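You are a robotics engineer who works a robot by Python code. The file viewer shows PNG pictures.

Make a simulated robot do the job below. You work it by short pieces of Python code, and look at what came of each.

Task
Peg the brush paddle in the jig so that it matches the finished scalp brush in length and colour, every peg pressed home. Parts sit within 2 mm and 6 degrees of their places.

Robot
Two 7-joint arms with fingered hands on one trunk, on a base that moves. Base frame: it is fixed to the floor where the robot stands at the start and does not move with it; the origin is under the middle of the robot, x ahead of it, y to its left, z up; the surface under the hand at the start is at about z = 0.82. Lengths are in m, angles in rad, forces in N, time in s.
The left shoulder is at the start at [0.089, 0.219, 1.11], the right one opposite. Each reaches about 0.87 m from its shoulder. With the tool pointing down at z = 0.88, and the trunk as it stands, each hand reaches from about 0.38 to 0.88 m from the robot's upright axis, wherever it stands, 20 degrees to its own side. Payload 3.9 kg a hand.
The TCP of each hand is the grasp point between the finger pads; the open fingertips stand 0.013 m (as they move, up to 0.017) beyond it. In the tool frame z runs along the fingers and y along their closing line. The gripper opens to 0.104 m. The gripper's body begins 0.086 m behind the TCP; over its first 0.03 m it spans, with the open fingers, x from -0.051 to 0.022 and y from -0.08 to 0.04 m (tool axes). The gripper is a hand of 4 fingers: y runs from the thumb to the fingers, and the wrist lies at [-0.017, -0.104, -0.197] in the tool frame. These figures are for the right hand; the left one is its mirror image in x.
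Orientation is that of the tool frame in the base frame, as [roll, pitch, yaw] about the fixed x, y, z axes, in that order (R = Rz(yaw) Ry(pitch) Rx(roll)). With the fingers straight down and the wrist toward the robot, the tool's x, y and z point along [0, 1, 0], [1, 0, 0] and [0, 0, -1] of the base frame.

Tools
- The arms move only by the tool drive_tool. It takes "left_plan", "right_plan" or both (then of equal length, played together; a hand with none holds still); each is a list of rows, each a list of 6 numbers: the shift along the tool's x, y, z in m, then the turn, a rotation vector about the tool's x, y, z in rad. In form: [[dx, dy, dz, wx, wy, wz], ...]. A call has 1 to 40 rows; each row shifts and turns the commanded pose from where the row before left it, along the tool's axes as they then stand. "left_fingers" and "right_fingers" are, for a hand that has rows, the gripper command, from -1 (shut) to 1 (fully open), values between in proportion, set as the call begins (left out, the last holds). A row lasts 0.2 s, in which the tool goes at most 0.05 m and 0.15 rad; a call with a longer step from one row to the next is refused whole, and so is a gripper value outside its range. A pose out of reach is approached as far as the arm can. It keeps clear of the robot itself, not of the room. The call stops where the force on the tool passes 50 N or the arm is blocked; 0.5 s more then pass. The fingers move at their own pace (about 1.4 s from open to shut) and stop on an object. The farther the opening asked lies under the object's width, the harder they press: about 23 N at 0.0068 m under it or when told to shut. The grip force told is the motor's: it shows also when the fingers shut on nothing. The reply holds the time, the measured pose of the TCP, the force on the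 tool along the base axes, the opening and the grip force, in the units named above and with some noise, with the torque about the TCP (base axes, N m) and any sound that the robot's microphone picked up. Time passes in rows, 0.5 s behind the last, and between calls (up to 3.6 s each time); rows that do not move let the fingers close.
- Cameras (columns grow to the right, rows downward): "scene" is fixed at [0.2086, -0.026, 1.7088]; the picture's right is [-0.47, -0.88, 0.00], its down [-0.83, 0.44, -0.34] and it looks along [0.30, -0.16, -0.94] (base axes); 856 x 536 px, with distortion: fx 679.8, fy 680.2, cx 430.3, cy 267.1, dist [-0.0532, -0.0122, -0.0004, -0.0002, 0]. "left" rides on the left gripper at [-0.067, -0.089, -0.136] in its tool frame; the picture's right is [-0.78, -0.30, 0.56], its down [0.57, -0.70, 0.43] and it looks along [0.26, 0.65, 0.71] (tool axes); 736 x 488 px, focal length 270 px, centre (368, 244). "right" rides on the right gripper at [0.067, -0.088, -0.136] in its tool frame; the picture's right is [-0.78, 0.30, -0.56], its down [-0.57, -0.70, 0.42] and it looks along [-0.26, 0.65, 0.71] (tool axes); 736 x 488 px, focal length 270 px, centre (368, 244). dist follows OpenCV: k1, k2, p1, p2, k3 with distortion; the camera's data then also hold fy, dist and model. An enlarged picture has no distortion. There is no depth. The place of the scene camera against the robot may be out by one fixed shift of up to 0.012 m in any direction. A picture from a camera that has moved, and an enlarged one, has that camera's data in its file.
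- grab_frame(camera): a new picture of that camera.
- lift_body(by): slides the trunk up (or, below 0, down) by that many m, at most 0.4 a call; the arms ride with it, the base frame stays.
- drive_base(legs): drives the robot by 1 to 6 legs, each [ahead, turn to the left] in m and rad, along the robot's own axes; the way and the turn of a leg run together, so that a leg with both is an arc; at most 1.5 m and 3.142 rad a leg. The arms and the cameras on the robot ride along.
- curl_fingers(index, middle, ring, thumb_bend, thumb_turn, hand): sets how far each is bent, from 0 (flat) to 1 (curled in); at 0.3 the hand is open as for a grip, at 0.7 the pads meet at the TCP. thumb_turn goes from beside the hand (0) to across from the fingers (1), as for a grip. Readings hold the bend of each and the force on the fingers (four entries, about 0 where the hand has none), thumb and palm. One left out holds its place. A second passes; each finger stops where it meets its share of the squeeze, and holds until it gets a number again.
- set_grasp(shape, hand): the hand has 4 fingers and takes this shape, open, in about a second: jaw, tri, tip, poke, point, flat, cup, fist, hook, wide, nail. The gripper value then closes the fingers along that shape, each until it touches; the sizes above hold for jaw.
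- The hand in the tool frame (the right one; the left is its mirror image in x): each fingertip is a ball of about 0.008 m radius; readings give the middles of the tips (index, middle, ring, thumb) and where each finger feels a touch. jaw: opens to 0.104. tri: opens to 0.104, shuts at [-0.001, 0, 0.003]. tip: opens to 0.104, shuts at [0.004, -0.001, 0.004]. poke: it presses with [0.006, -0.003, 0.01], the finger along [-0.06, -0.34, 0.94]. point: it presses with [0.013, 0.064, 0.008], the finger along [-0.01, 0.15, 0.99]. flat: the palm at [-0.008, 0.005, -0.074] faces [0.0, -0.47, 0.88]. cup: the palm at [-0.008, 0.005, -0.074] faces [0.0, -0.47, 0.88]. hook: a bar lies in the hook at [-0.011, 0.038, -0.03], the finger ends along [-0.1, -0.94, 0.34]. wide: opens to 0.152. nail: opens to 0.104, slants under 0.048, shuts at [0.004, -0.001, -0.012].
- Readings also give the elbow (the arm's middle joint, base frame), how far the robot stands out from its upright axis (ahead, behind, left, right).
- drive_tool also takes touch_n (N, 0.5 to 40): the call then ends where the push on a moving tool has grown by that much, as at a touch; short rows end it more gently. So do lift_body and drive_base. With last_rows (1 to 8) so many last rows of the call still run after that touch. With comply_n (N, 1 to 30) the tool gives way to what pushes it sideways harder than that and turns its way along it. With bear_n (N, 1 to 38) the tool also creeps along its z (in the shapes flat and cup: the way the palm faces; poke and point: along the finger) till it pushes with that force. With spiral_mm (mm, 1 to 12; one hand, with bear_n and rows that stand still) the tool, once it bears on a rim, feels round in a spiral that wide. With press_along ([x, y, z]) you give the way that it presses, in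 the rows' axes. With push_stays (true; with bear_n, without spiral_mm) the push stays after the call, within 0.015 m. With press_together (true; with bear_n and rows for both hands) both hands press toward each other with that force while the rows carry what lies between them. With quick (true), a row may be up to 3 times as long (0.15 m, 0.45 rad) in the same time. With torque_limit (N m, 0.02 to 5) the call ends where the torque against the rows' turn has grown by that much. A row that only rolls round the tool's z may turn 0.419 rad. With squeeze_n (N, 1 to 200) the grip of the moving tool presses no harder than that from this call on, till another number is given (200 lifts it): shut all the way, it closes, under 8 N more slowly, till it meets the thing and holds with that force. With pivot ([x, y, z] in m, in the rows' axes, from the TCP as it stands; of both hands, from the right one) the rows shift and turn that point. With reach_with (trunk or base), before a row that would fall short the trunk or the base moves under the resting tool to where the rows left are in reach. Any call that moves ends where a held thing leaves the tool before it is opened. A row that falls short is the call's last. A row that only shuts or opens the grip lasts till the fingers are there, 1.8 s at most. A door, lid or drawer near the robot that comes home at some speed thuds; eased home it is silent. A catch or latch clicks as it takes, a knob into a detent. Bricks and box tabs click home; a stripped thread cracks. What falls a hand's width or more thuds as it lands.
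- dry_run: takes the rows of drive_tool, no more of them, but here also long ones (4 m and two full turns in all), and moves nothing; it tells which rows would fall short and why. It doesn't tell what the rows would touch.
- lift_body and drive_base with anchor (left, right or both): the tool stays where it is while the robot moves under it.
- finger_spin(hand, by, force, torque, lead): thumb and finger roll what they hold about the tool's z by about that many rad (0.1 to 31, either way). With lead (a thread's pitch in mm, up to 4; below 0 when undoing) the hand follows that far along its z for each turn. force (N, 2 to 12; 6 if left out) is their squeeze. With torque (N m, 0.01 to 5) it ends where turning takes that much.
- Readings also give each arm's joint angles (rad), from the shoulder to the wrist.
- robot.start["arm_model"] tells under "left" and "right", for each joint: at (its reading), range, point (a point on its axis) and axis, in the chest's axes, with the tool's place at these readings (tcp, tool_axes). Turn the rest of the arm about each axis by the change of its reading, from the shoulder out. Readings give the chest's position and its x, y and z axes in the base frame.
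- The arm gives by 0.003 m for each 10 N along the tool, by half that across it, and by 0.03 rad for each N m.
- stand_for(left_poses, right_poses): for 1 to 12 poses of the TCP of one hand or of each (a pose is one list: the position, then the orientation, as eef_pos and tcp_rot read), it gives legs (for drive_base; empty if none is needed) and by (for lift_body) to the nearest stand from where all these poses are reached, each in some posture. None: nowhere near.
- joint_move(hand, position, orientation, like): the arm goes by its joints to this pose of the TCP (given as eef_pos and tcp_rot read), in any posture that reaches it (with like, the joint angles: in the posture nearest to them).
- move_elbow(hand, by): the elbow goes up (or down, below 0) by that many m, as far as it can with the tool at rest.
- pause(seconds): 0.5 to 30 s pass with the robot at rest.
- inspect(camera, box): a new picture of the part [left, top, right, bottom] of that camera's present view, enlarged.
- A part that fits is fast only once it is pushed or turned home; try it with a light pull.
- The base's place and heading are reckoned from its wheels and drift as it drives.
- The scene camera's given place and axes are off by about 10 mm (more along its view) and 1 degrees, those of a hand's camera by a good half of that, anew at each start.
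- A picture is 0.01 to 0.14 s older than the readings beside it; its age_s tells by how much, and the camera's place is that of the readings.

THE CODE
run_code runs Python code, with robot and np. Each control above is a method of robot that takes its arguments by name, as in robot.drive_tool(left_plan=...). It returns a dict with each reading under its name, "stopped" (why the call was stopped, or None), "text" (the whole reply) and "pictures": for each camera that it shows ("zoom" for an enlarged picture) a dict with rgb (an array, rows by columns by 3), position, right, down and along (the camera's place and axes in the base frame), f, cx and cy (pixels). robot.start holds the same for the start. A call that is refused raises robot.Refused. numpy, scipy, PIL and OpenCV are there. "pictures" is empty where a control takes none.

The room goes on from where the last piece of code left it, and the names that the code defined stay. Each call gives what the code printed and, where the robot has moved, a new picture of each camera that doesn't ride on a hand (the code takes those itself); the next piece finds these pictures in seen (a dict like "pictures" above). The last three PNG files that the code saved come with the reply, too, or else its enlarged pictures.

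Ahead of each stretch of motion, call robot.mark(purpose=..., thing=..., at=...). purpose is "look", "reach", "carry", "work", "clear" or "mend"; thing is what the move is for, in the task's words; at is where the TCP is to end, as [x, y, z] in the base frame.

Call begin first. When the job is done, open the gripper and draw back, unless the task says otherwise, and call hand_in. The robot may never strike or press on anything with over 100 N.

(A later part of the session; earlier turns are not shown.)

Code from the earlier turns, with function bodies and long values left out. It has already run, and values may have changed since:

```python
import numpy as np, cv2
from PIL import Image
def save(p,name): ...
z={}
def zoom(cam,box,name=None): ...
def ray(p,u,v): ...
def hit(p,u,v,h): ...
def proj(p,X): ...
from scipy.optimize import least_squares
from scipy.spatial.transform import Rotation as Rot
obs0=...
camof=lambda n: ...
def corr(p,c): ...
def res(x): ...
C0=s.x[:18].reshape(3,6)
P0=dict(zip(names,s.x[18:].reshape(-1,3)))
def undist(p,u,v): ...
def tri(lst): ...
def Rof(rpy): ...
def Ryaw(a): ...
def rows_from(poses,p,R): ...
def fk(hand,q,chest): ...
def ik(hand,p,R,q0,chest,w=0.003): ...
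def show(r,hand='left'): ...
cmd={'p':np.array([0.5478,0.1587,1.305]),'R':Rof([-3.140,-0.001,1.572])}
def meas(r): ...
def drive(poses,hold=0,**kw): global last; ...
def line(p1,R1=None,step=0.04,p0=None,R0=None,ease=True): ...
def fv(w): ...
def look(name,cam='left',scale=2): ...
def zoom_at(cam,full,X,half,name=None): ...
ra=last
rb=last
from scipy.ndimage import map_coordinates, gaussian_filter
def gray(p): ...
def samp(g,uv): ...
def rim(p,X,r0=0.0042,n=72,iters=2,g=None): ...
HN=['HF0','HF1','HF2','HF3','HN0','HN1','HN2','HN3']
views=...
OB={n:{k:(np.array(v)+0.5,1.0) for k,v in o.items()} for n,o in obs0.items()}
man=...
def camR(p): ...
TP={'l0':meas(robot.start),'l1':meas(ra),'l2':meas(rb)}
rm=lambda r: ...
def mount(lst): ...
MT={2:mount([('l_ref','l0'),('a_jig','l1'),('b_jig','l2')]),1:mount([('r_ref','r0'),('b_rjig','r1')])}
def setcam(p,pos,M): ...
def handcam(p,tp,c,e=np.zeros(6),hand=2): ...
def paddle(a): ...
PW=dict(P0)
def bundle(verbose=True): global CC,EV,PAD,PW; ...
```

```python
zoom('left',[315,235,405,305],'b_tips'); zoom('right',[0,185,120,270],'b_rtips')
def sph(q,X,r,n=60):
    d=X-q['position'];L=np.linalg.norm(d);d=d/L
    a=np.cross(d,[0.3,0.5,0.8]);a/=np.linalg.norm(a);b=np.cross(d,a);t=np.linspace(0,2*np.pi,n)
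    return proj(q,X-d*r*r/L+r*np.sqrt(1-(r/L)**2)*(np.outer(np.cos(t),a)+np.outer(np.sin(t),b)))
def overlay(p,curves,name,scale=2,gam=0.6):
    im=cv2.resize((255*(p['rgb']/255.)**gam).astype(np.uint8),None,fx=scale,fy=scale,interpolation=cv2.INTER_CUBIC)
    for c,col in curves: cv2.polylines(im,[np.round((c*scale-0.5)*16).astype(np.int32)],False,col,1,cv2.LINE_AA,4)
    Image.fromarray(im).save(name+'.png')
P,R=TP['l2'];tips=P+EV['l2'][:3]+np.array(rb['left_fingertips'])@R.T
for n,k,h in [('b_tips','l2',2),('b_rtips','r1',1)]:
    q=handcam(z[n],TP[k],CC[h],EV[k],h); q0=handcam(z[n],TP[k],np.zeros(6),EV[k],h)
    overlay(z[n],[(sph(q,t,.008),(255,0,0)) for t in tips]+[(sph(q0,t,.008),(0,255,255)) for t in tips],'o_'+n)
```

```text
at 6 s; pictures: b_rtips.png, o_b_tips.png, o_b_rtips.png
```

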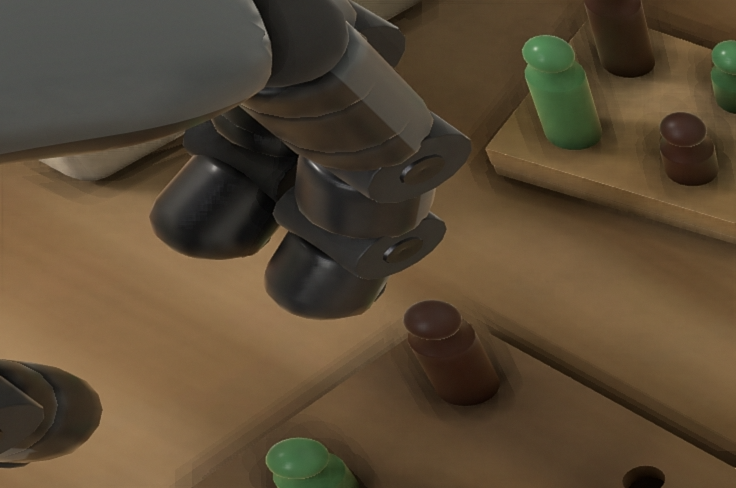

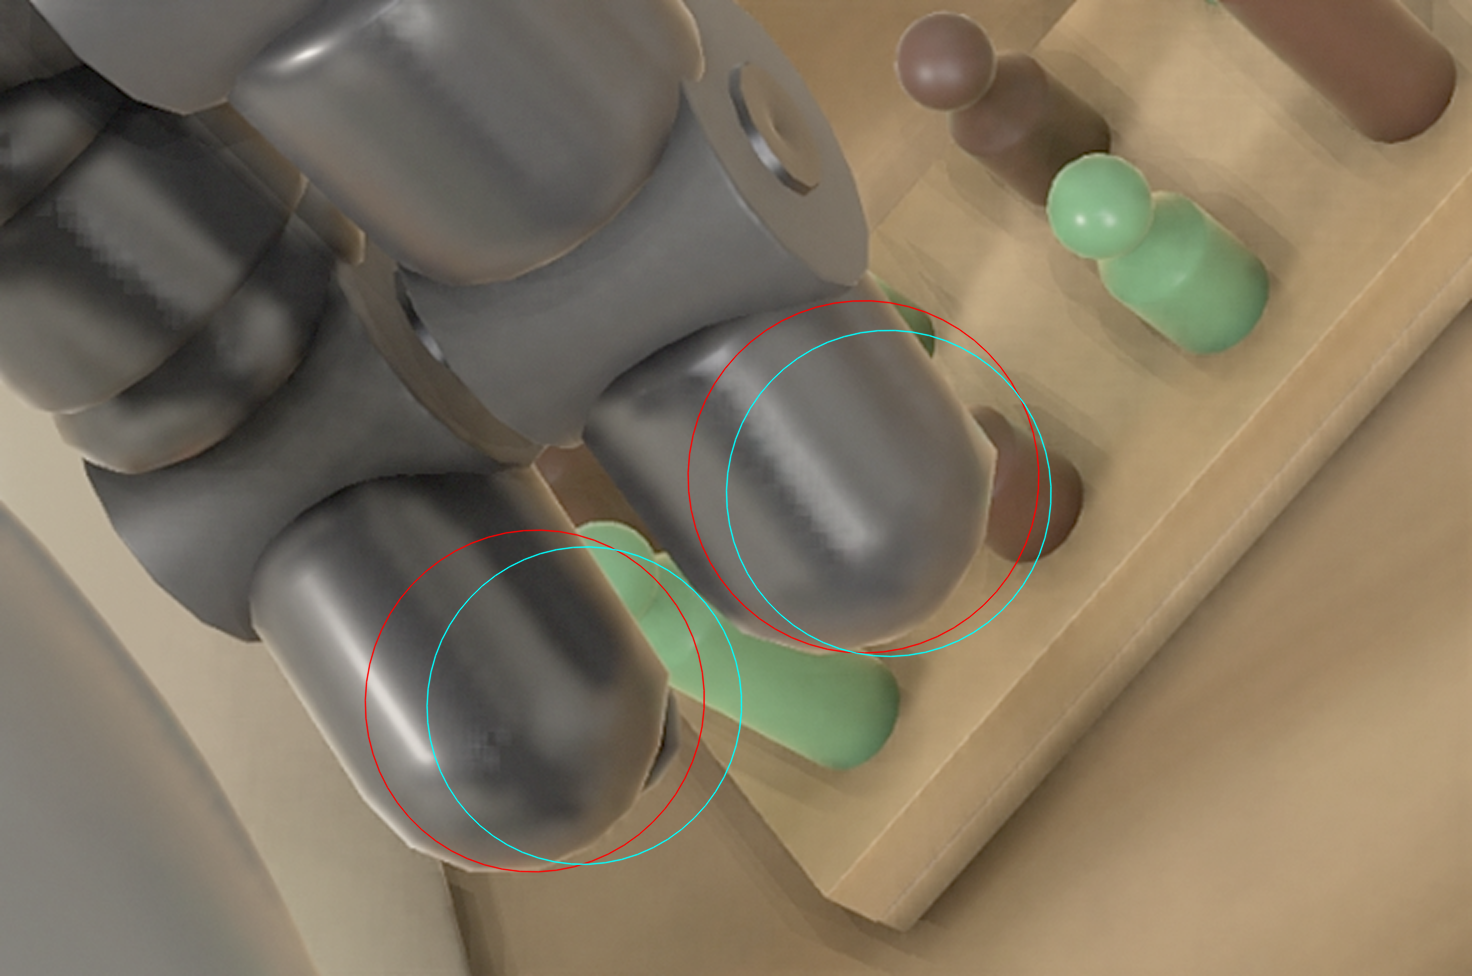

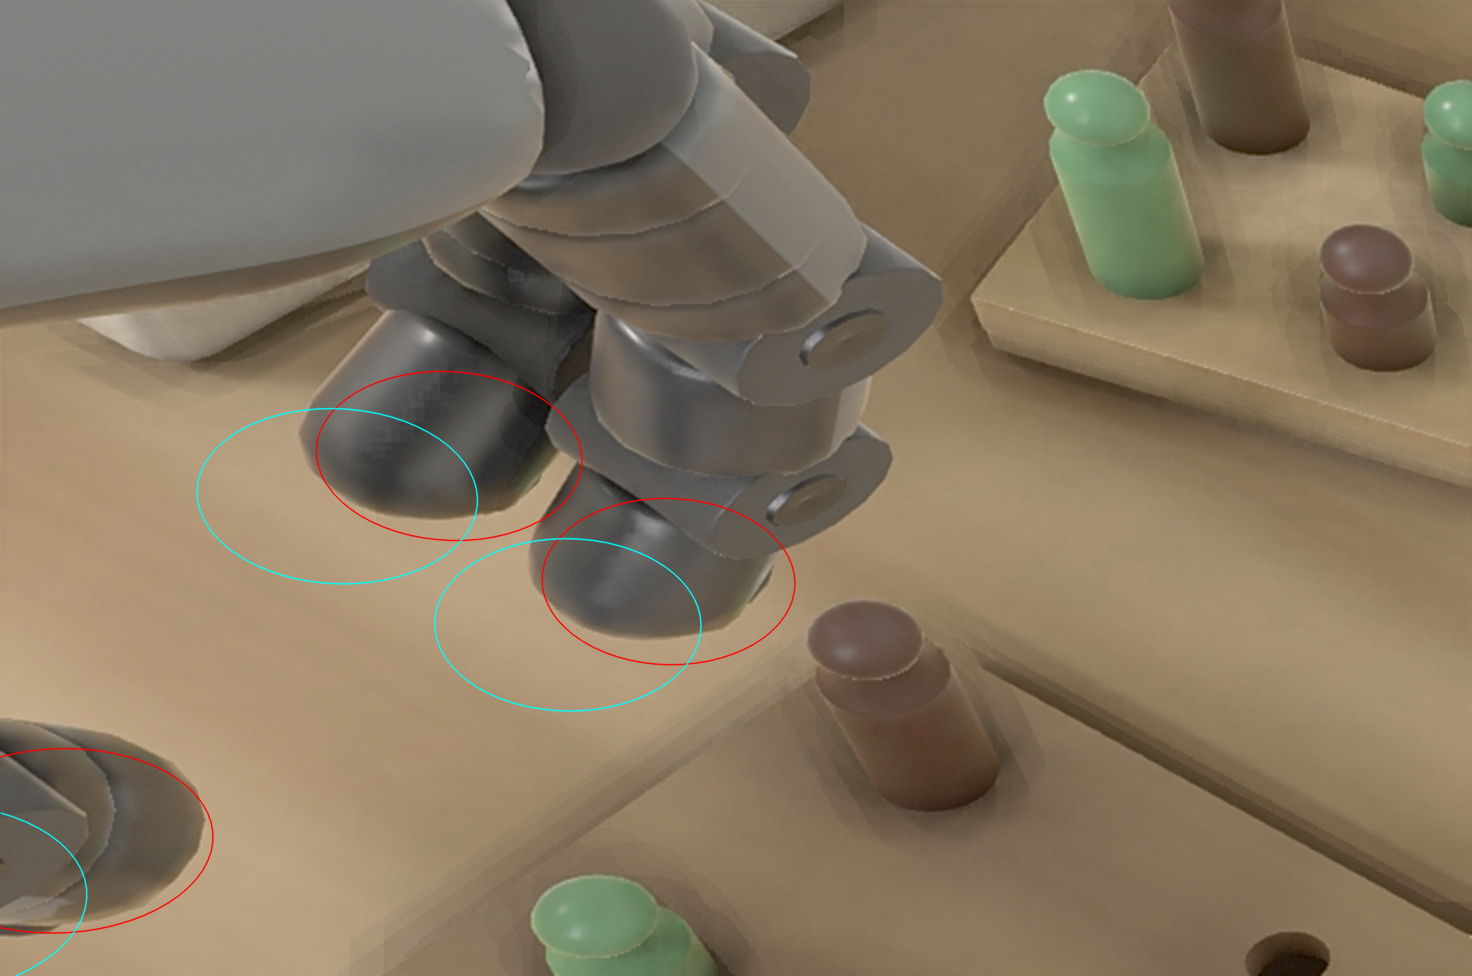

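```python
TIPOB=[('b_tips','l2',2,'l2',rb['left_fingertips'][0],(825/2,490/2),9),('b_tips','l2',2,'l2',rb['left_fingertips'][1],(505/2,715/2),9),
('b_rtips','r1',1,'l2',rb['left_fingertips'][0],(658/2,557/2),6),('b_rtips','r1',1,'l2',rb['left_fingertips'][1],(433/2,440/2),6),('b_rtips','r1',1,'l2',rb['left_fingertips'][3],(50/2,838/2),6)]
def bundle(verbose=True):
    global CC,PAD,PW,EV
    vk=sorted(TP); free=sorted({k for o in OB.values() for k in o if k not in HN})
    nv=len(vk)
    def un(x):
        C=x[:18].reshape(3,6);E=dict(zip(vk,x[18:18+6*nv].reshape(-1,6)));a=x[18+6*nv:23+6*nv]
        X=dict(zip(free,x[23+6*nv:].reshape(-1,3)));X.update(paddle(a));return C,E,a,X
    def res(x):
        C,E,a,X=un(x);r=[]
        for n,o in OB.items():
            c,k=views[n]
            q=corr(z[n],C[0]) if c==0 else handcam(z[n],TP[k],C[c],E[k],c)
            ks=list(o); r.append(((proj(q,np.array([X[kk] for kk in ks]))-np.array([o[kk][0] for kk in ks]))/np.array([o[kk][1] for kk in ks])[:,None]).ravel())
        for n,k,c,kl,t,uv,sd in TIPOB:
            T=TP[kl][0]+E[kl][:3]+Rot.from_rotvec(E[kl][3:]).as_matrix()@TP[kl][1]@np.array(t)
            r.append((proj(handcam(z[n],TP[k],C[c],E[k],c),T)-uv)/sd)
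        r+=[C[0]/[.01,.01,.012,.012,.012,.012],C[1]/([.006]*3+[.009]*3),C[2]/([.006]*3+[.009]*3),[(a[4]-0.03)/0.00003]]
        r+=[E[k]/([.0005]*3+[.0015]*3) for k in vk]
        r.append(np.array([(X[a_][2]-X[b][2])/0.0002 for a_,b in [('RF1','RN2'),('rFL','RF1'),('rFR','RF1'),('rNR','RF1'),('pFL','HF0'),('pFR','HF0'),('cFL','cNL'),('cNR','cNL'),('cFR','cNL')]]))
        return np.concatenate(r)
    x0=np.r_[CC.ravel(),np.ravel([EV.get(k,np.zeros(6)) for k in vk]),PAD,np.ravel([PW[k] for k in free])]
    s=least_squares(res,x0,x_scale=0.01,loss='soft_l1',f_scale=2)
    CC,EV,PAD,PW=un(s.x)
    cov=np.linalg.inv(s.jac.T@s.jac)
    print('rms',np.sqrt(np.mean(s.fun**2)),'\n',CC,'\nsd left',np.sqrt(np.diag(cov))[12:18],'\npad',PAD.round(5).tolist(),np.sqrt(np.diag(cov))[18+6*nv:23+6*nv])
    if verbose:
        for k in vk: print(k,EV[k])
        for k in free: 
            if k[0]=='R': print(k,PW[k])
bundle()
ql=handcam(z['b_tips'],TP['l2'],CC[2],EV['l2'],2);qr=handcam(z['b_rtips'],TP['r1'],CC[1],EV['r1'],1);qf=handcam(z['b_fing'],TP['l2'],CC[2],EV['l2'],2)
P,R=TP['l2']
print('DIP',R.T@(tri([(ql,(772/2,125/2)),(qr,(808/2,500/2))])-P))
print('PIP',R.T@(tri([(qf,(382,106)),(qr,(843/2,338/2))])-P))
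print('idx',R.T@(tri([(ql,(825/2,490/2)),(qr,(658/2,557/2))])-P),'mid',R.T@(tri([(ql,(505/2,715/2)),(qr,(433/2,440/2))])-P))
# peg shape
q=handcam(z['b_rack'],TP['l2'],CC[2],EV['l2'],2)
def circ(q,X,r,n=48):
    t=np.linspace(0,2*np.pi,n);return proj(q,X+r*np.c_[np.cos(t),np.sin(t),0*t])
zr=PW['RF1'][2]
zoom('left',[400,285,490,362],'b_pegs');q=handcam(z['b_pegs'],TP['l2'],CC[2],EV['l2'],2)
cv=[]
for k,h in [('RN0',.017),('RN1',.017),('RF0',.037)]:
    X=PW[k];cv+=[(sph(q,X,.005),(255,0,0)),(circ(q,np.r_[X[:2],zr],.0065),(255,255,0)),(circ(q,np.r_[X[:2],zr+h],.0065),(0,255,255))]
overlay(z['b_pegs'],cv,'o_pegs')
```

```text
rms 0.5800370927068527 
 [[-0.0171 -0.0015  0.0076  0.0039 -0.0041 -0.0198]
 [-0.0044 -0.0045 -0.0081  0.0093 -0.0002 -0.0072]
 [ 0.0006  0.0086  0.0109  0.0077  0.0003 -0.0155]] 
sd left [0.0011 0.0011 0.0016 0.0026 0.0018 0.0038] 
pad [0.4206, -0.06338, 0.84137, 0.00166, 0.02999] [0.0011 0.0012 0.0017 0.0038 0.    ]
l0 [ 0.0004  0.0001 -0.0002  0.0003 -0.0008  0.0002]
l1 [-0.0001  0.0001  0.      0.0003  0.0007 -0.0001]
l2 [-0.0002 -0.0001  0.0001 -0.0005  0.0003  0.0004]
r0 [ 0.0001  0.0002  0.      0.0005 -0.      0.0001]
r1 [-0.0002 -0.0003  0.     -0.0005  0.0002  0.0001]
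RF0 [ 0.5604 -0.0032  0.8765]
RF1 [ 0.5606 -0.0531  0.8325]
RF2 [ 0.5605 -0.1033  0.8771]
RF3 [ 0.5608 -0.153   0.8763]
RF4 [ 0.5606 -0.2031  0.8772]
RN0 [ 0.5206 -0.0034  0.8572]
RN1 [ 0.5206 -0.0534  0.8565]
RN2 [ 0.5207 -0.1032  0.8325]
RN3 [ 0.5209 -0.1533  0.8561]
RN4 [ 0.5207 -0.2034  0.8573]
DIP [-0.0181  0.0281 -0.0102]
PIP [-0.0214  0.0343 -0.0371]
idx [-0.008   0.021   0.0045] mid [0.0115 0.0206 0.0044]
at 6 s; pictures: b_pegs.png, o_pegs.png
```

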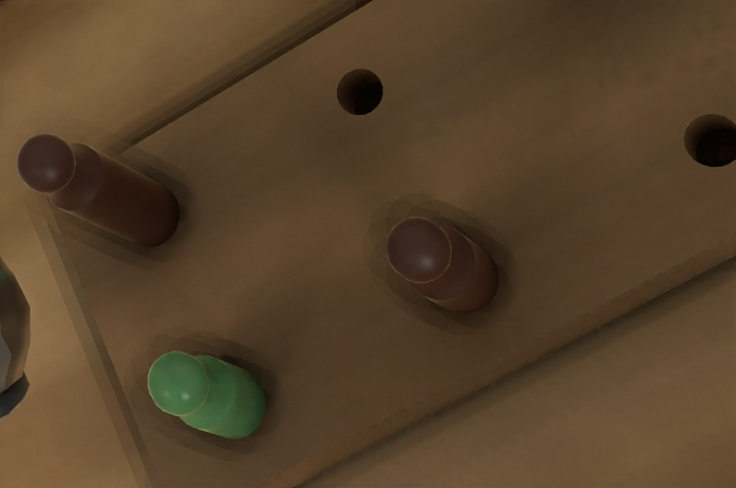

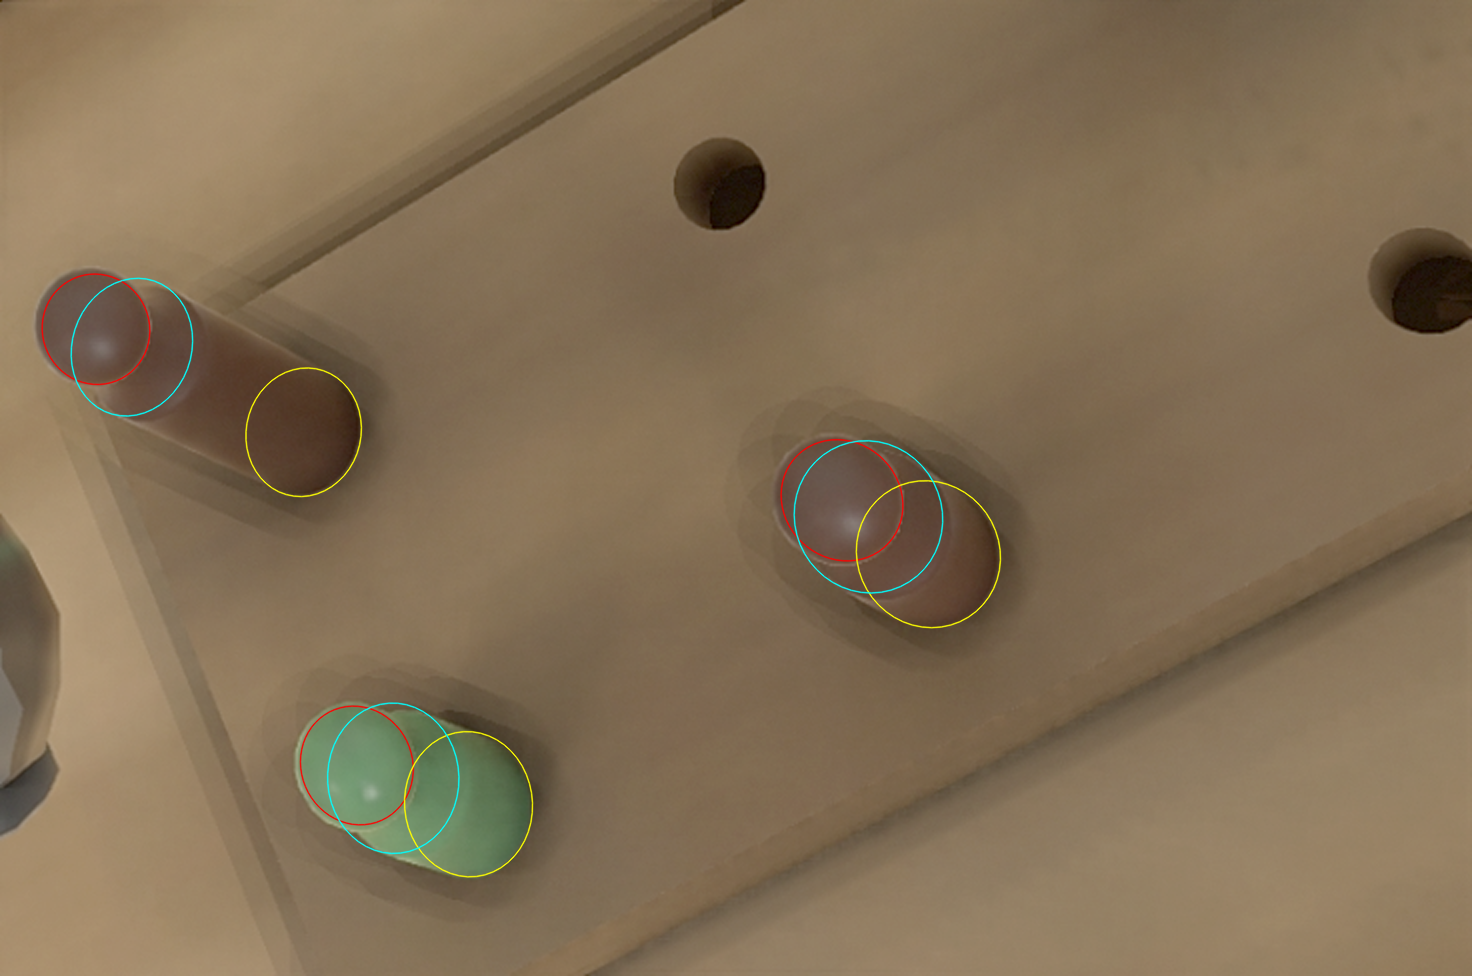

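```python
def hit_tool(q,uv,ax,val,tp):
    P,R=tp;o=R.T@(q['position']-P);d=R.T@ray(q,*uv);return o+d*(val-o[ax])/d[ax]
for nm,uv,xv in [('thumb IP',(466,356),-0.0105),('thumb MCP',(400,362),-0.012),('idx PIP',(382,106),-0.0214),('idx MCP',(235,30),-0.022)]:
    print(nm,hit_tool(qf,uv,0,xv,TP['l2']))
P,R=TP['l2']
def W(t): return P+R@np.array(t)
zoom('left',[290,280,410,400],'b_thumb');qt=handcam(z['b_thumb'],TP['l2'],CC[2],EV['l2'],2)
overlay(z['b_thumb'],[(sph(qt,W(rb['left_fingertips'][3]),.008),(255,0,0))],'o_thumb')
p=cmd['p'];Rc=cmd['R']
for yaw in [60,45,-100,-120,-135,-150,-170]:
    pts=[[.52,-.05,.95],[.52,-.003,.85],[.52,-.153,.85],[.52,-.203,.85],[.405,-.08,.857],[.405,-.108,.877],[.405,-.018,.877]]
    ps=[(np.array(pts[0]),Ryaw(np.radians(yaw/2)))]+[(np.array(x),Ryaw(np.radians(yaw))) for x in pts]
    r=robot.dry_run(left_plan=rows_from(ps,p,Rc)); print(yaw,r['text'].split('\n')[0])
```

```text
thumb IP [-0.0105 -0.029  -0.014 ]
thumb MCP [-0.012  -0.0367 -0.044 ]
idx PIP [-0.0214  0.0354 -0.0359]
idx MCP [-0.022   0.0175 -0.0861]
60 left hand would fall short: row 5, 6 (row 5: the arm would meet the robot's body; short by 0.046 m and 0.0 rad; another posture of the arm reaches the last pose; with reach_with the robot looks for a place from which the rows are in reach)
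45 left hand would fall short: row 5 (row 5: the arm would meet the robot's body; short by 0.02 m and 0.0 rad; another posture of the arm reaches the last pose; with reach_with the robot looks for a place from which the rows are in reach)
-100 every row is in reach
-120 every row is in reach
-135 left hand would fall short: row 5 (row 5: the arm is stretched; short by 0.039 m and 0.0 rad; another posture of the arm reaches the last pose; with reach_with the robot looks for a place from which the rows are in reach)
-150 left hand would fall short: row 4, 5, 6 (row 4: the arm is stretched; short by 0.036 m and 0.0 rad; another posture of the arm reaches the last pose; with reach_with the robot looks for a place from which the rows are in reach)
-170 left hand would fall short: row 4, 5, 6 (row 4: the arm is stretched; short by 0.083 m and 0.0 rad; another posture of the arm reaches the last pose; with reach_with the robot looks for a place from which the rows are in reach)
at 6 s; pictures: scene, b_thumb.png, o_thumb.png
```

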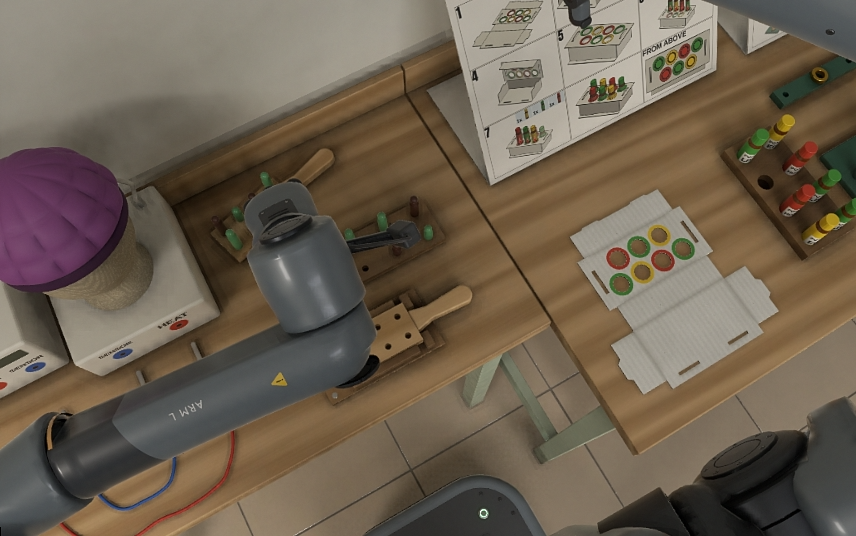

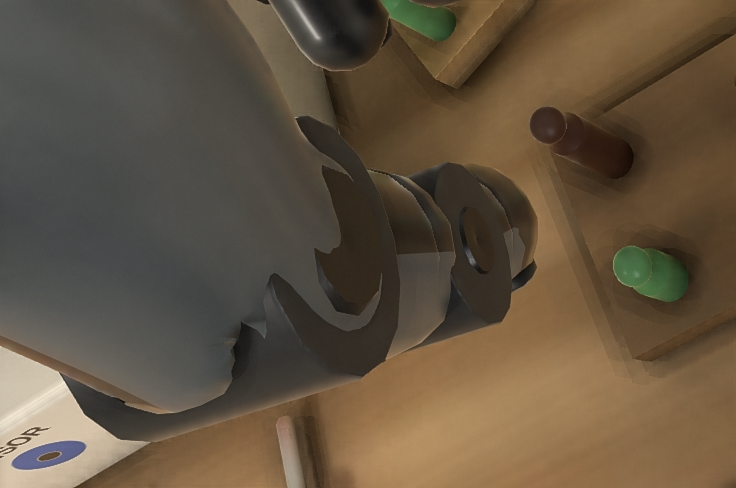

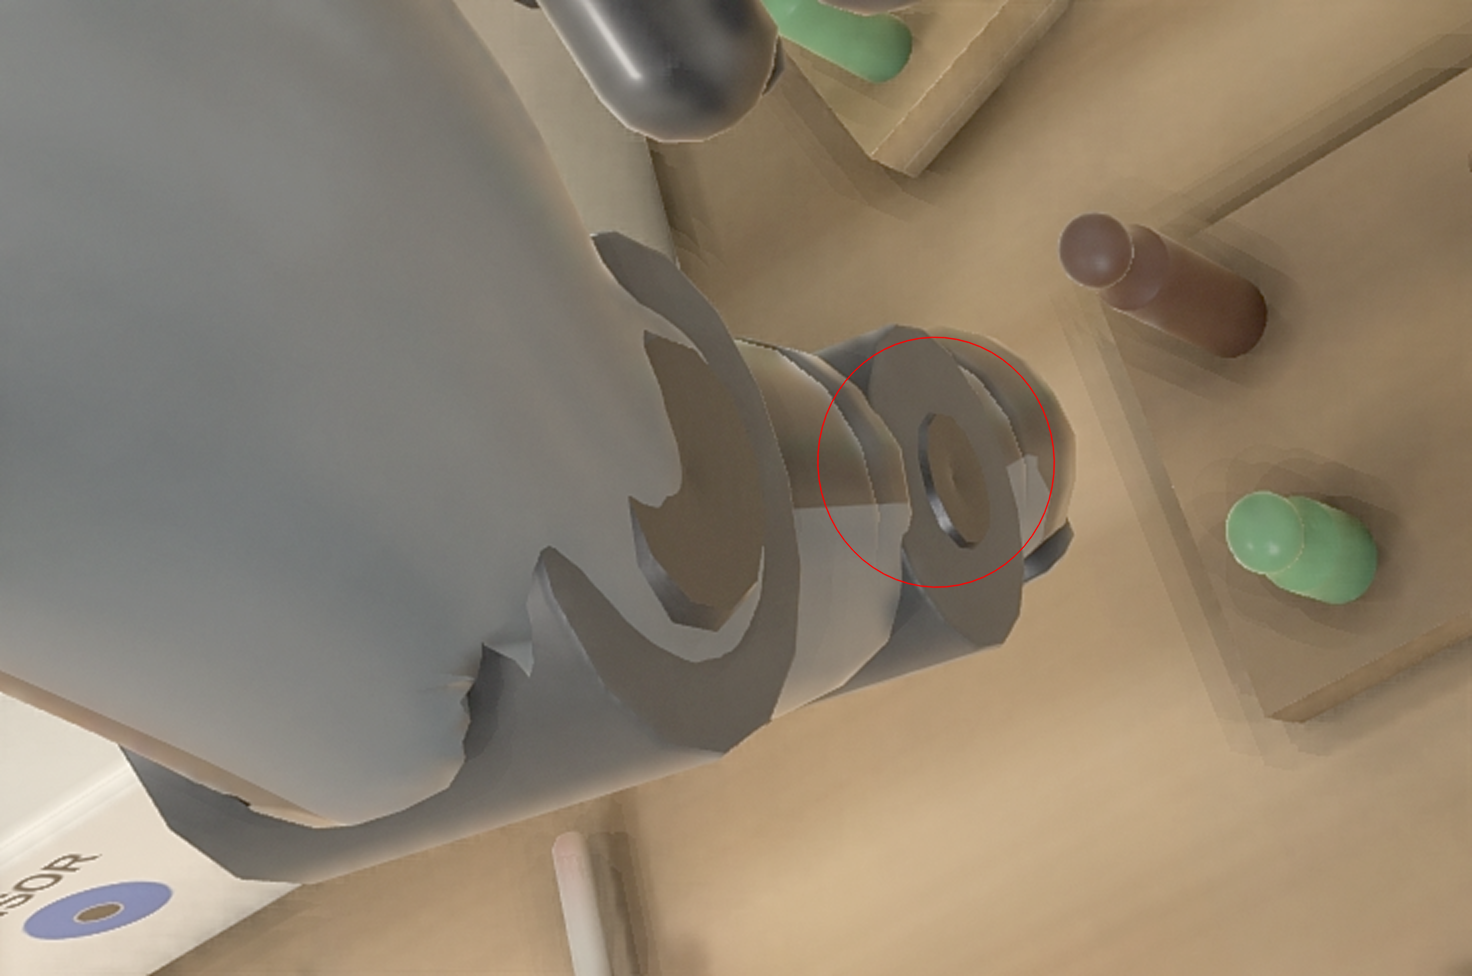

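```python
def hand_caps(o):
    # o: extra opening per side beyond a grip on a 13 mm peg
    segs=[]
    for x0,x1 in [(-0.0085,-0.011),(0.011,0.0115)]:
        tip=[x0,0.011+o,0.004];dip=[(x0+x1)/2,0.0195+.85*o,-0.009];pip=[x1,0.031+.4*o,-0.035]
        segs+=[(tip,dip,.008,.0095),(dip,pip,.0095,.0105)]
    tip=[0,-0.0145-o,0.003];ip=[0,-0.0235-.85*o,-0.0135];m=[0,-0.034-.4*o,-0.043]
    segs+=[(tip,ip,.008,.0105),(ip,m,.0105,.013)]
    segs+=[([.033,.0175,-.083],[.032,.012,-.030],.01,.0105),([.032,.012,-.030],[.031,-.012,-.038],.0105,.0095)]
    S_=[]
    for a,b,r0,r1 in segs:
        for t in np.linspace(0,1,9): S_.append(list(np.array(a)*(1-t)+np.array(b)*t)+[r0*(1-t)+r1*t])
    return np.array(S_)
GH={'s':0.0155,'l':0.0345}   # TCP height above the surface
def clear(yaw,kind,nb,o=0.003,tilt=0):
    S_=hand_caps(o);R=Ryaw(np.radians(yaw))@Rot.from_euler('x',np.radians(tilt)).as_matrix()
    X=S_[:,:3]@R.T+[0,0,GH[kind]];best=0.02
    for (x,y,k) in nb:
        h=0.015 if k=='s' else 0.035;d=np.hypot(X[:,0]-x,X[:,1]-y)
        c1=np.hypot(np.maximum(d-.0065,0),np.maximum(X[:,2]-h,0))-S_[:,3]
        c2=np.hypot(d,np.maximum(X[:,2]-h-.01,0))-.0052-S_[:,3]
        best=min(best,c1.min(),c2.min())
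    return best*1e3
ys=list(range(60,-151,-15));print('yaw      ',ys)
def tab(nm,kind,nb,**k): print(nm,[round(float(clear(y,kind,nb,**k)),1) for y in ys])
tab('pickRN0','s',[(.04,0,'l'),(.04,-.1,'l')]);tab('pickRN3','s',[(.04,0,'l'),(.04,.05,'l'),(.04,-.05,'l'),(0,-.05,'s')])
for t in [-10,-5,5,10]: print(t,clear(0,'s',[(.04,0,'l')],tilt=t))
tab('near, far nb   ','s',[(.03,0,'s')]);tab('far, near nb   ','s',[(-.03,0,'s')]);tab('nb at +y       ','s',[(0,.03,'s')]);tab('nb at -y       ','s',[(0,-.03,'s')])
tab('last HN2','s',[(.03,0,'s'),(0,.03,'s'),(.03,.03,'s')]);tab('last HF2','s',[(-.03,0,'s'),(0,.03,'s'),(-.03,.03,'s')])
tab('last HF1','s',[(-.03,0,'s'),(0,-.03,'s'),(-.03,-.03,'s')]);tab('last HN1','s',[(.03,0,'s'),(0,-.03,'s'),(.03,-.03,'s')])
for nm,sx,sy in [('HN3',1,1),('HF3',-1,1),('HN0',1,-1),('HF0',-1,-1)]:
    tab(nm+' 1st','l',[(0,.03*sy,'s'),(.03*sx,.03*sy,'s'),(0,.06*sy,'s')]);tab(nm+' 2nd','l',[(.03*sx,0,'l'),(0,.03*sy,'s'),(.03*sx,.03*sy,'s')])
```

```text
yaw       [60, 45, 30, 15, 0, -15, -30, -45, -60, -75, -90, -105, -120, -135, -150]
pickRN0 [8.7, 1.7, -5.4, -7.5, -1.3, -7.5, -6.0, 0.7, -7.3, -8.8, -5.8, -4.2, -2.5, 3.9, 3.1]
pickRN3 [8.7, 1.7, -5.4, -7.5, -1.3, -7.5, -6.0, 0.7, -7.3, -8.8, -5.8, -4.2, -2.5, 3.9, 3.1]
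-10 3.933030409611642
-5 1.270100194766385
5 -3.3998859137499404
10 -4.479895252822396
near, far nb    [2.2, -3.2, -8.5, -8.2, -2.6, -7.6, -9.5, -4.7, 0.1, 4.5, 7.8, 10.6, 11.3, 6.2, -0.2]
far, near nb    [11.3, 6.2, -0.2, -6.5, -10.1, -6.5, -0.2, 6.2, 11.3, 15.4, 11.2, 6.9, 2.2, -3.2, -8.5]
nb at +y        [-9.5, -4.7, 0.1, 4.5, 7.8, 10.6, 11.3, 6.2, -0.2, -6.5, -10.1, -6.5, -0.2, 6.2, 11.3]
nb at -y        [-0.2, 6.2, 11.3, 15.4, 11.2, 6.9, 2.2, -3.2, -8.5, -8.2, -2.6, -7.6, -9.5, -4.7, 0.1]
last HN2 [-9.5, -4.7, -8.5, -8.2, -2.6, -7.6, -9.5, -4.7, -0.2, -6.5, -10.1, -6.5, -0.2, 1.1, -0.2]
last HF2 [-9.5, -4.7, -0.2, -6.5, -10.1, -6.5, -0.2, 1.1, -0.2, -6.5, -10.1, -6.5, -0.2, -3.2, -8.5]
last HF1 [-0.2, 1.1, -0.2, -6.5, -10.1, -6.5, -0.2, -3.2, -8.5, -8.2, -2.6, -7.6, -9.5, -4.7, -8.5]
last HN1 [-0.2, -3.2, -8.5, -8.2, -2.6, -7.6, -9.5, -4.7, -8.5, -8.2, -2.6, -7.6, -9.5, -4.7, -0.2]
HN3 1st [0.3, 0.5, 2.8, 6.6, 11.0, 14.0, 13.7, 9.3, 5.2, 2.0, 0.8, 2.0, 5.2, 9.3, 12.1]
HN3 2nd [0.3, -3.2, -8.8, -8.5, -2.7, -7.9, -9.9, -4.7, -0.0, 2.0, 0.8, 2.0, 5.2, 6.0, -0.4]
HF3 1st [0.3, 0.5, 2.8, 6.6, 11.0, 15.3, 12.1, 9.3, 5.2, 2.0, 0.8, 2.0, 5.2, 9.3, 13.7]
HF3 2nd [0.3, 0.5, -0.4, -6.9, -10.7, -6.9, -0.4, 6.0, 5.2, 2.0, 0.8, 2.0, 2.1, -3.2, -8.8]
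HN0 1st [5.2, 9.3, 13.7, 16.2, 12.9, 8.9, 5.2, 2.3, 1.1, 2.1, 5.1, 2.4, 0.3, 0.5, 2.8]
HN0 2nd [2.1, -3.2, -8.8, -8.5, -2.7, -7.9, -9.9, -4.7, -0.0, 2.1, 5.1, 2.4, 0.3, 0.5, -0.4]
HF0 1st [5.2, 9.3, 12.1, 15.3, 13.0, 8.9, 5.2, 2.3, 1.1, 2.1, 5.1, 2.4, 0.3, 0.5, 2.8]
HF0 2nd [5.2, 6.0, -0.4, -6.9, -10.7, -6.9, -0.4, 2.3, 1.1, 2.1, 5.1, 2.4, 0.3, -3.2, -8.8]
at 6 s; pictures: none, as the robot has not moved
```

```python
RW=Ryaw(np.radians(-45))
AX=np.array([0.0014,0.0015,0.])   # peg axis in the tool frame
def tcp_for(xy,zt): 
    o=RW@AX; return np.array([xy[0]-o[0],xy[1]-o[1],zt])
robot.mark(purpose='reach',thing='short brown peg',at=[float(a) for a in tcp_for(PW['RN1'],0.848)])
r=drive(line(tcp_for(PW['RN1'],0.902),RW),left_fingers=fv(0.019))
print(r['left_joint angles'],r['left_elbow'])
TP['l3']=meas(r); look('L3')
def avg_cam(n=1): return
q=handcam(z['L3'],TP['l3'],CC[2])
zoom_at('left',q,PW['RN1'],55,'c_peg')
```

```text
stopped: None t 8.3 pos [ 0.5181 -0.0527  0.9018] err mm [-0.451   0.6562 -0.2   ] rot err [-0.0018 -0.0004  0.0006] 
  F [-0.8, 0.0, 0.0] w 0.0178 grip 0.0 ff [0.0, 0.0, 0.1, 0.0, 0.0, 0.0] 
  tips [[-0.0079, 0.0162, 0.0046], [0.0115, 0.0168, 0.0036], [0.0301, -0.0063, -0.054], [0.0, -0.0176, 0.0025]]
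[1.045, 0.745, -1.428, 1.925, 0.646, -0.866, 0.873] [0.3266, 0.3539, 1.158]
at 8 s; pictures: scene, L3.png, c_peg.png
```

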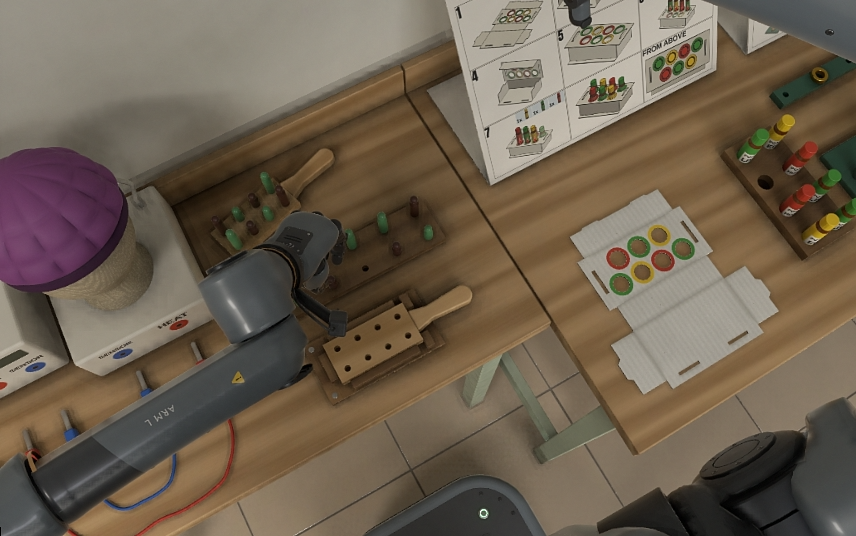

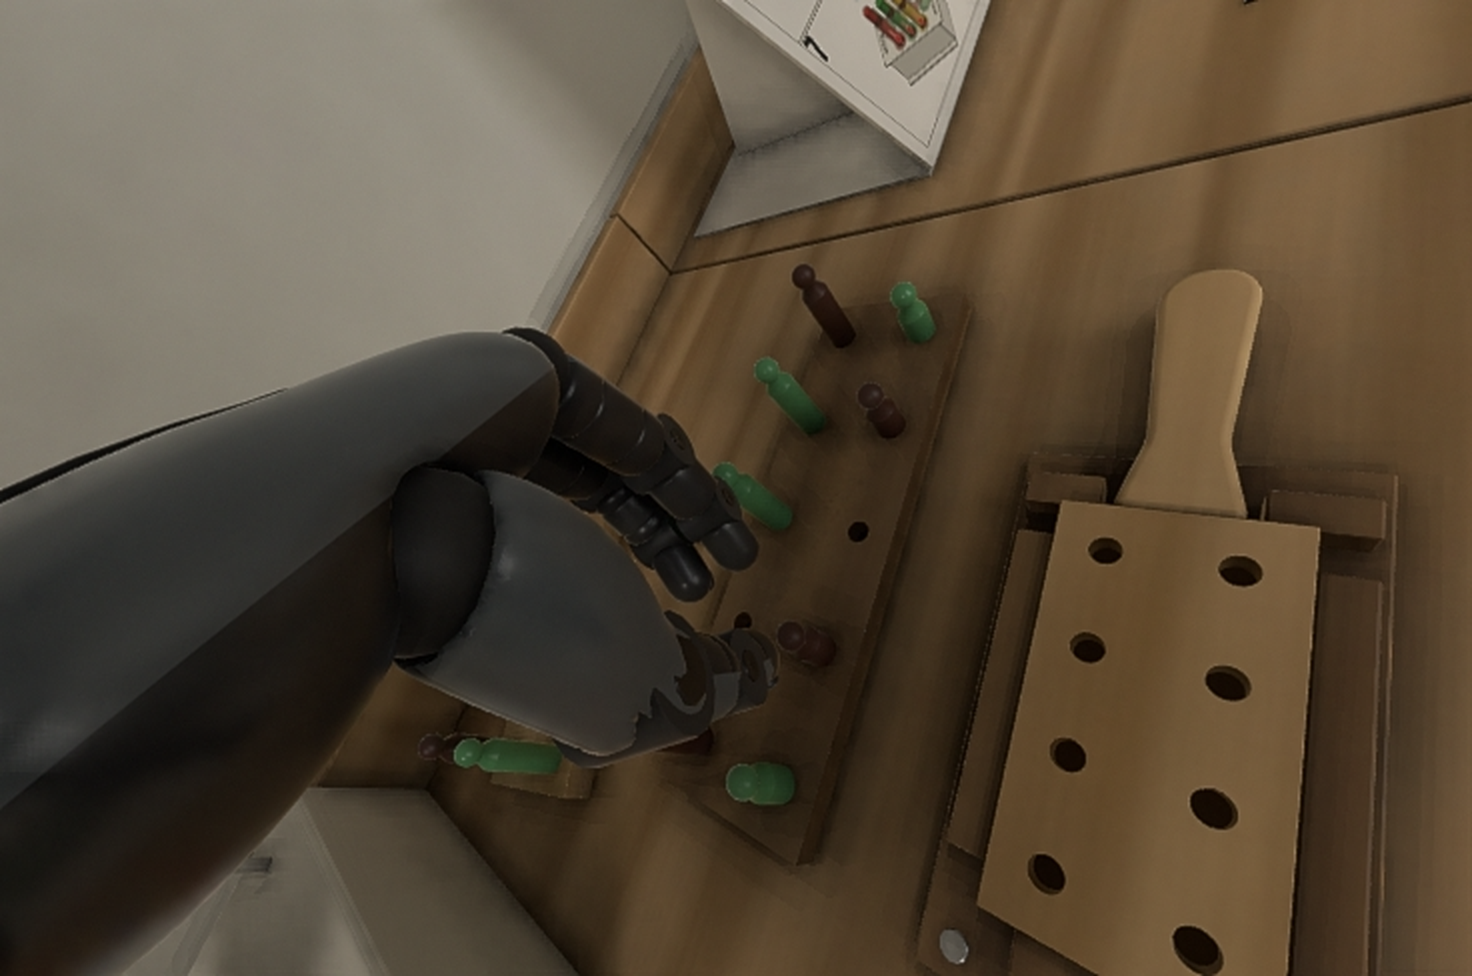

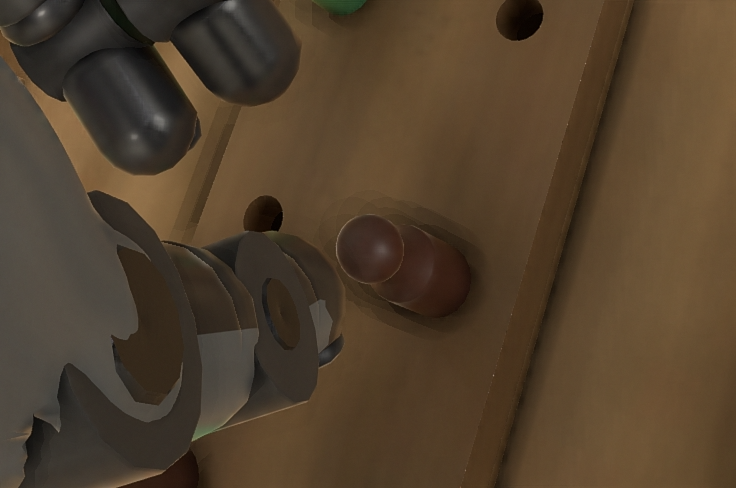

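```python
def edges(p,uv,nrm,w=6,sig=0.8):
    """strongest colour edge along each normal; returns offsets and strengths"""
    im=p.get('_sm')
    if im is None:
        im=np.stack([gaussian_filter(np.log(p['rgb'][...,c]+12.),sig) for c in range(3)],-1); p['_sm']=im
    t=np.arange(-w,w+.01,0.25);pts=uv[:,None]+nrm[:,None]*t[None,:,None]
    I=np.stack([samp(im[...,c],pts) for c in range(3)],-1)
    G=np.linalg.norm(I[:,4:]-I[:,:-4],axis=-1);tt=t[2:-2]
    j=G.argmax(1);return tt[j],G.max(1)
def ballfit(q,X,r=0.0052,w=8,mask=None):
    X=np.array(X,float);d=X-q['position'];d/=np.linalg.norm(d);a=np.cross(d,[.3,.5,.8]);a/=np.linalg.norm(a);b=np.cross(d,a)
    x=np.array([0,0,r*1e3])
    cur=lambda x:sph(q,X+(a*x[0]+b*x[1])*1e-3,x[2]*1e-3,91)[:-1]
    for ww in [w,w/2,2.5]:
        c=cur(x);n=c-c.mean(0);n/=np.linalg.norm(n,axis=1)[:,None]
        o,g=edges(q,c,n,ww);E=c+n*o[:,None];wt=np.clip(g/np.percentile(g,70),0,1)
        s=least_squares(lambda x:np.r_[wt*((cur(x)-E)*n).sum(1),(x[2]-r*1e3)*30],x,loss='cauchy',f_scale=0.5);x=s.x
    Xn=X+(a*x[0]+b*x[1])*1e-3
    return proj(q,Xn),x[2],np.median(abs(s.fun)),Xn
def add_view(n,key,cam=2,balls=(),holes=None,verbose=True):
    views[n]=(cam,key); q=handcam(z[n],TP[key],CC[cam],EV.get(key,np.zeros(6)),cam);H,Wd=q['rgb'].shape[:2];o={}
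    for k in (holes if holes is not None else HN+['RF1','RN2']):
        u,v=proj(q,PW[k])
        if 15<u<Wd-15 and 15<v<H-15:
            f=rim(q,PW[k],0.0042 if k[0]=='H' else 0.0045)
            if f is None: continue
            if verbose: print(n,k,'r %.2f res %.3f n %d'%(f[1]*1e3,f[2],f[3]),((f[4]-PW[k])*1e3).round(2))
            if f[2]<0.06 and abs(f[1]-(0.0042 if k[0]=='H' else 0.0045))<0.00015: o[k]=(f[0],0.25)
    for k in balls:
        f=ballfit(q,PW[k],w=10)
        if verbose: print(n,k,'r %.2f res %.2f'%(f[1],f[2]),((f[3]-PW[k])*1e3).round(2))
        o[k]=(f[0],0.7)
    if o: OB[n]=o
zoom('left',[490,240,680,380],'c_jig1');zoom('left',[470,350,680,488],'c_jig2');zoom('left',[340,125,500,285],'c_rack');zoom('left',[335,290,445,420],'c_rack2')
add_view('c_jig1','l3');add_view('c_jig2','l3');add_view('c_rack','l3',balls=['RF3','RF4','RN3','RN4'],holes=['RN2']);add_view('c_peg','l3',balls=['RN1'],holes=['RN2']);add_view('c_rack2','l3',balls=['RN0'],holes=[])
bundle()
q=handcam(z['c_peg'],TP['l3'],CC[2],EV['l3']);zr=PW['RF1'][2];X=PW['RN1']
overlay(z['c_peg'],[(sph(q,X,.0052),(255,0,0)),(circ(q,np.r_[X[:2],zr],.0065),(255,255,0)),(circ(q,np.r_[X[:2],zr+.014],.0065),(0,255,255))],'o_pegs')
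q=handcam(z['c_rack'],TP['l3'],CC[2],EV['l3']);cv=[]
for k,h in [('RN4',.014),('RN3',.014),('RF3',.034),('RF4',.034)]:
    X=PW[k];cv+=[(sph(q,X,.0052),(255,0,0)),(circ(q,np.r_[X[:2],zr],.0065),(255,255,0)),(circ(q,np.r_[X[:2],zr+h],.0065),(0,255,255))]
overlay(z['c_rack'],cv,'o_pegs2')
```

```text
c_jig1 HF2 r 4.30 res 0.032 n 72 [-0.9  0.3  0. ]
c_jig1 HF3 r 4.30 res 0.026 n 72 [-0.98  0.22  0.  ]
c_jig1 HN2 r 4.32 res 0.028 n 72 [-1.01  0.4   0.  ]
c_jig1 HN3 r 4.32 res 0.025 n 72 [-1.09  0.32  0.  ]
c_jig2 HF0 r 4.29 res 0.037 n 72 [-0.78  0.53  0.  ]
c_jig2 HF1 r 4.28 res 0.027 n 72 [-0.78  0.42  0.  ]
c_jig2 HN0 r 4.32 res 0.036 n 53 [-0.85  0.59  0.  ]
c_jig2 HN1 r 4.31 res 0.032 n 72 [-0.97  0.51  0.  ]
c_rack RN2 r 4.63 res 0.023 n 72 [-0.69  0.    0.  ]
c_rack RF3 r 5.34 res 0.24 [-0.39 -0.87  0.25]
c_rack RF4 r 5.25 res 0.23 [-0.5  -0.48  0.03]
c_rack RN3 r 5.20 res 0.23 [-0.42 -0.52  0.07]
c_rack RN4 r 5.39 res 0.49 [-0.81 -0.4  -0.12]
c_peg RN2 r 4.64 res 0.015 n 48 [-0.68 -0.01  0.  ]
c_peg RN1 r 5.35 res 0.41 [-0.33  0.45 -0.23]
c_rack2 RN0 r 5.50 res 0.18 [-0.59  0.52 -0.24]
rms 0.5856429480575776 
 [[-0.0157 -0.0006  0.0077  0.0033 -0.0023 -0.02  ]
 [-0.0038 -0.0041 -0.0078  0.0105 -0.0005 -0.0071]
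 [ 0.0011  0.0093  0.0114  0.0094 -0.0002 -0.0158]] 
sd left [0.0007 0.0007 0.0011 0.0018 0.0013 0.0035] 
pad [0.42041, -0.06303, 0.84119, 0.00141, 0.02999] [0.0007 0.0006 0.0012 0.0035 0.    ]
l0 [ 0.0004  0.0001 -0.0002  0.0001 -0.0008 -0.0004]
l1 [-0.0001  0.0001  0.      0.0003  0.0003 -0.0007]
l2 [-0.0004 -0.0001  0.0004 -0.0005  0.0006 -0.0001]
l3 [ 0.0002 -0.     -0.0003  0.0001 -0.      0.0019]
r0 [0.0001 0.0002 0.     0.0005 0.0001 0.0002]
r1 [-0.0001 -0.0002 -0.     -0.0005  0.0001  0.    ]
RF0 [ 0.5602 -0.0029  0.8761]
RF1 [ 0.5604 -0.0528  0.8322]
RF2 [ 0.5603 -0.1029  0.8768]
RF3 [ 0.5603 -0.1528  0.8767]
RF4 [ 0.5605 -0.2027  0.8768]
RN0 [ 0.5204 -0.0029  0.8565]
RN1 [ 0.5204 -0.0529  0.8561]
RN2 [ 0.5205 -0.1029  0.8322]
RN3 [ 0.5206 -0.153   0.8563]
RN4 [ 0.5206 -0.203   0.8568]
at 8 s; pictures: c_rack2.png, o_pegs.png, o_pegs2.png
```

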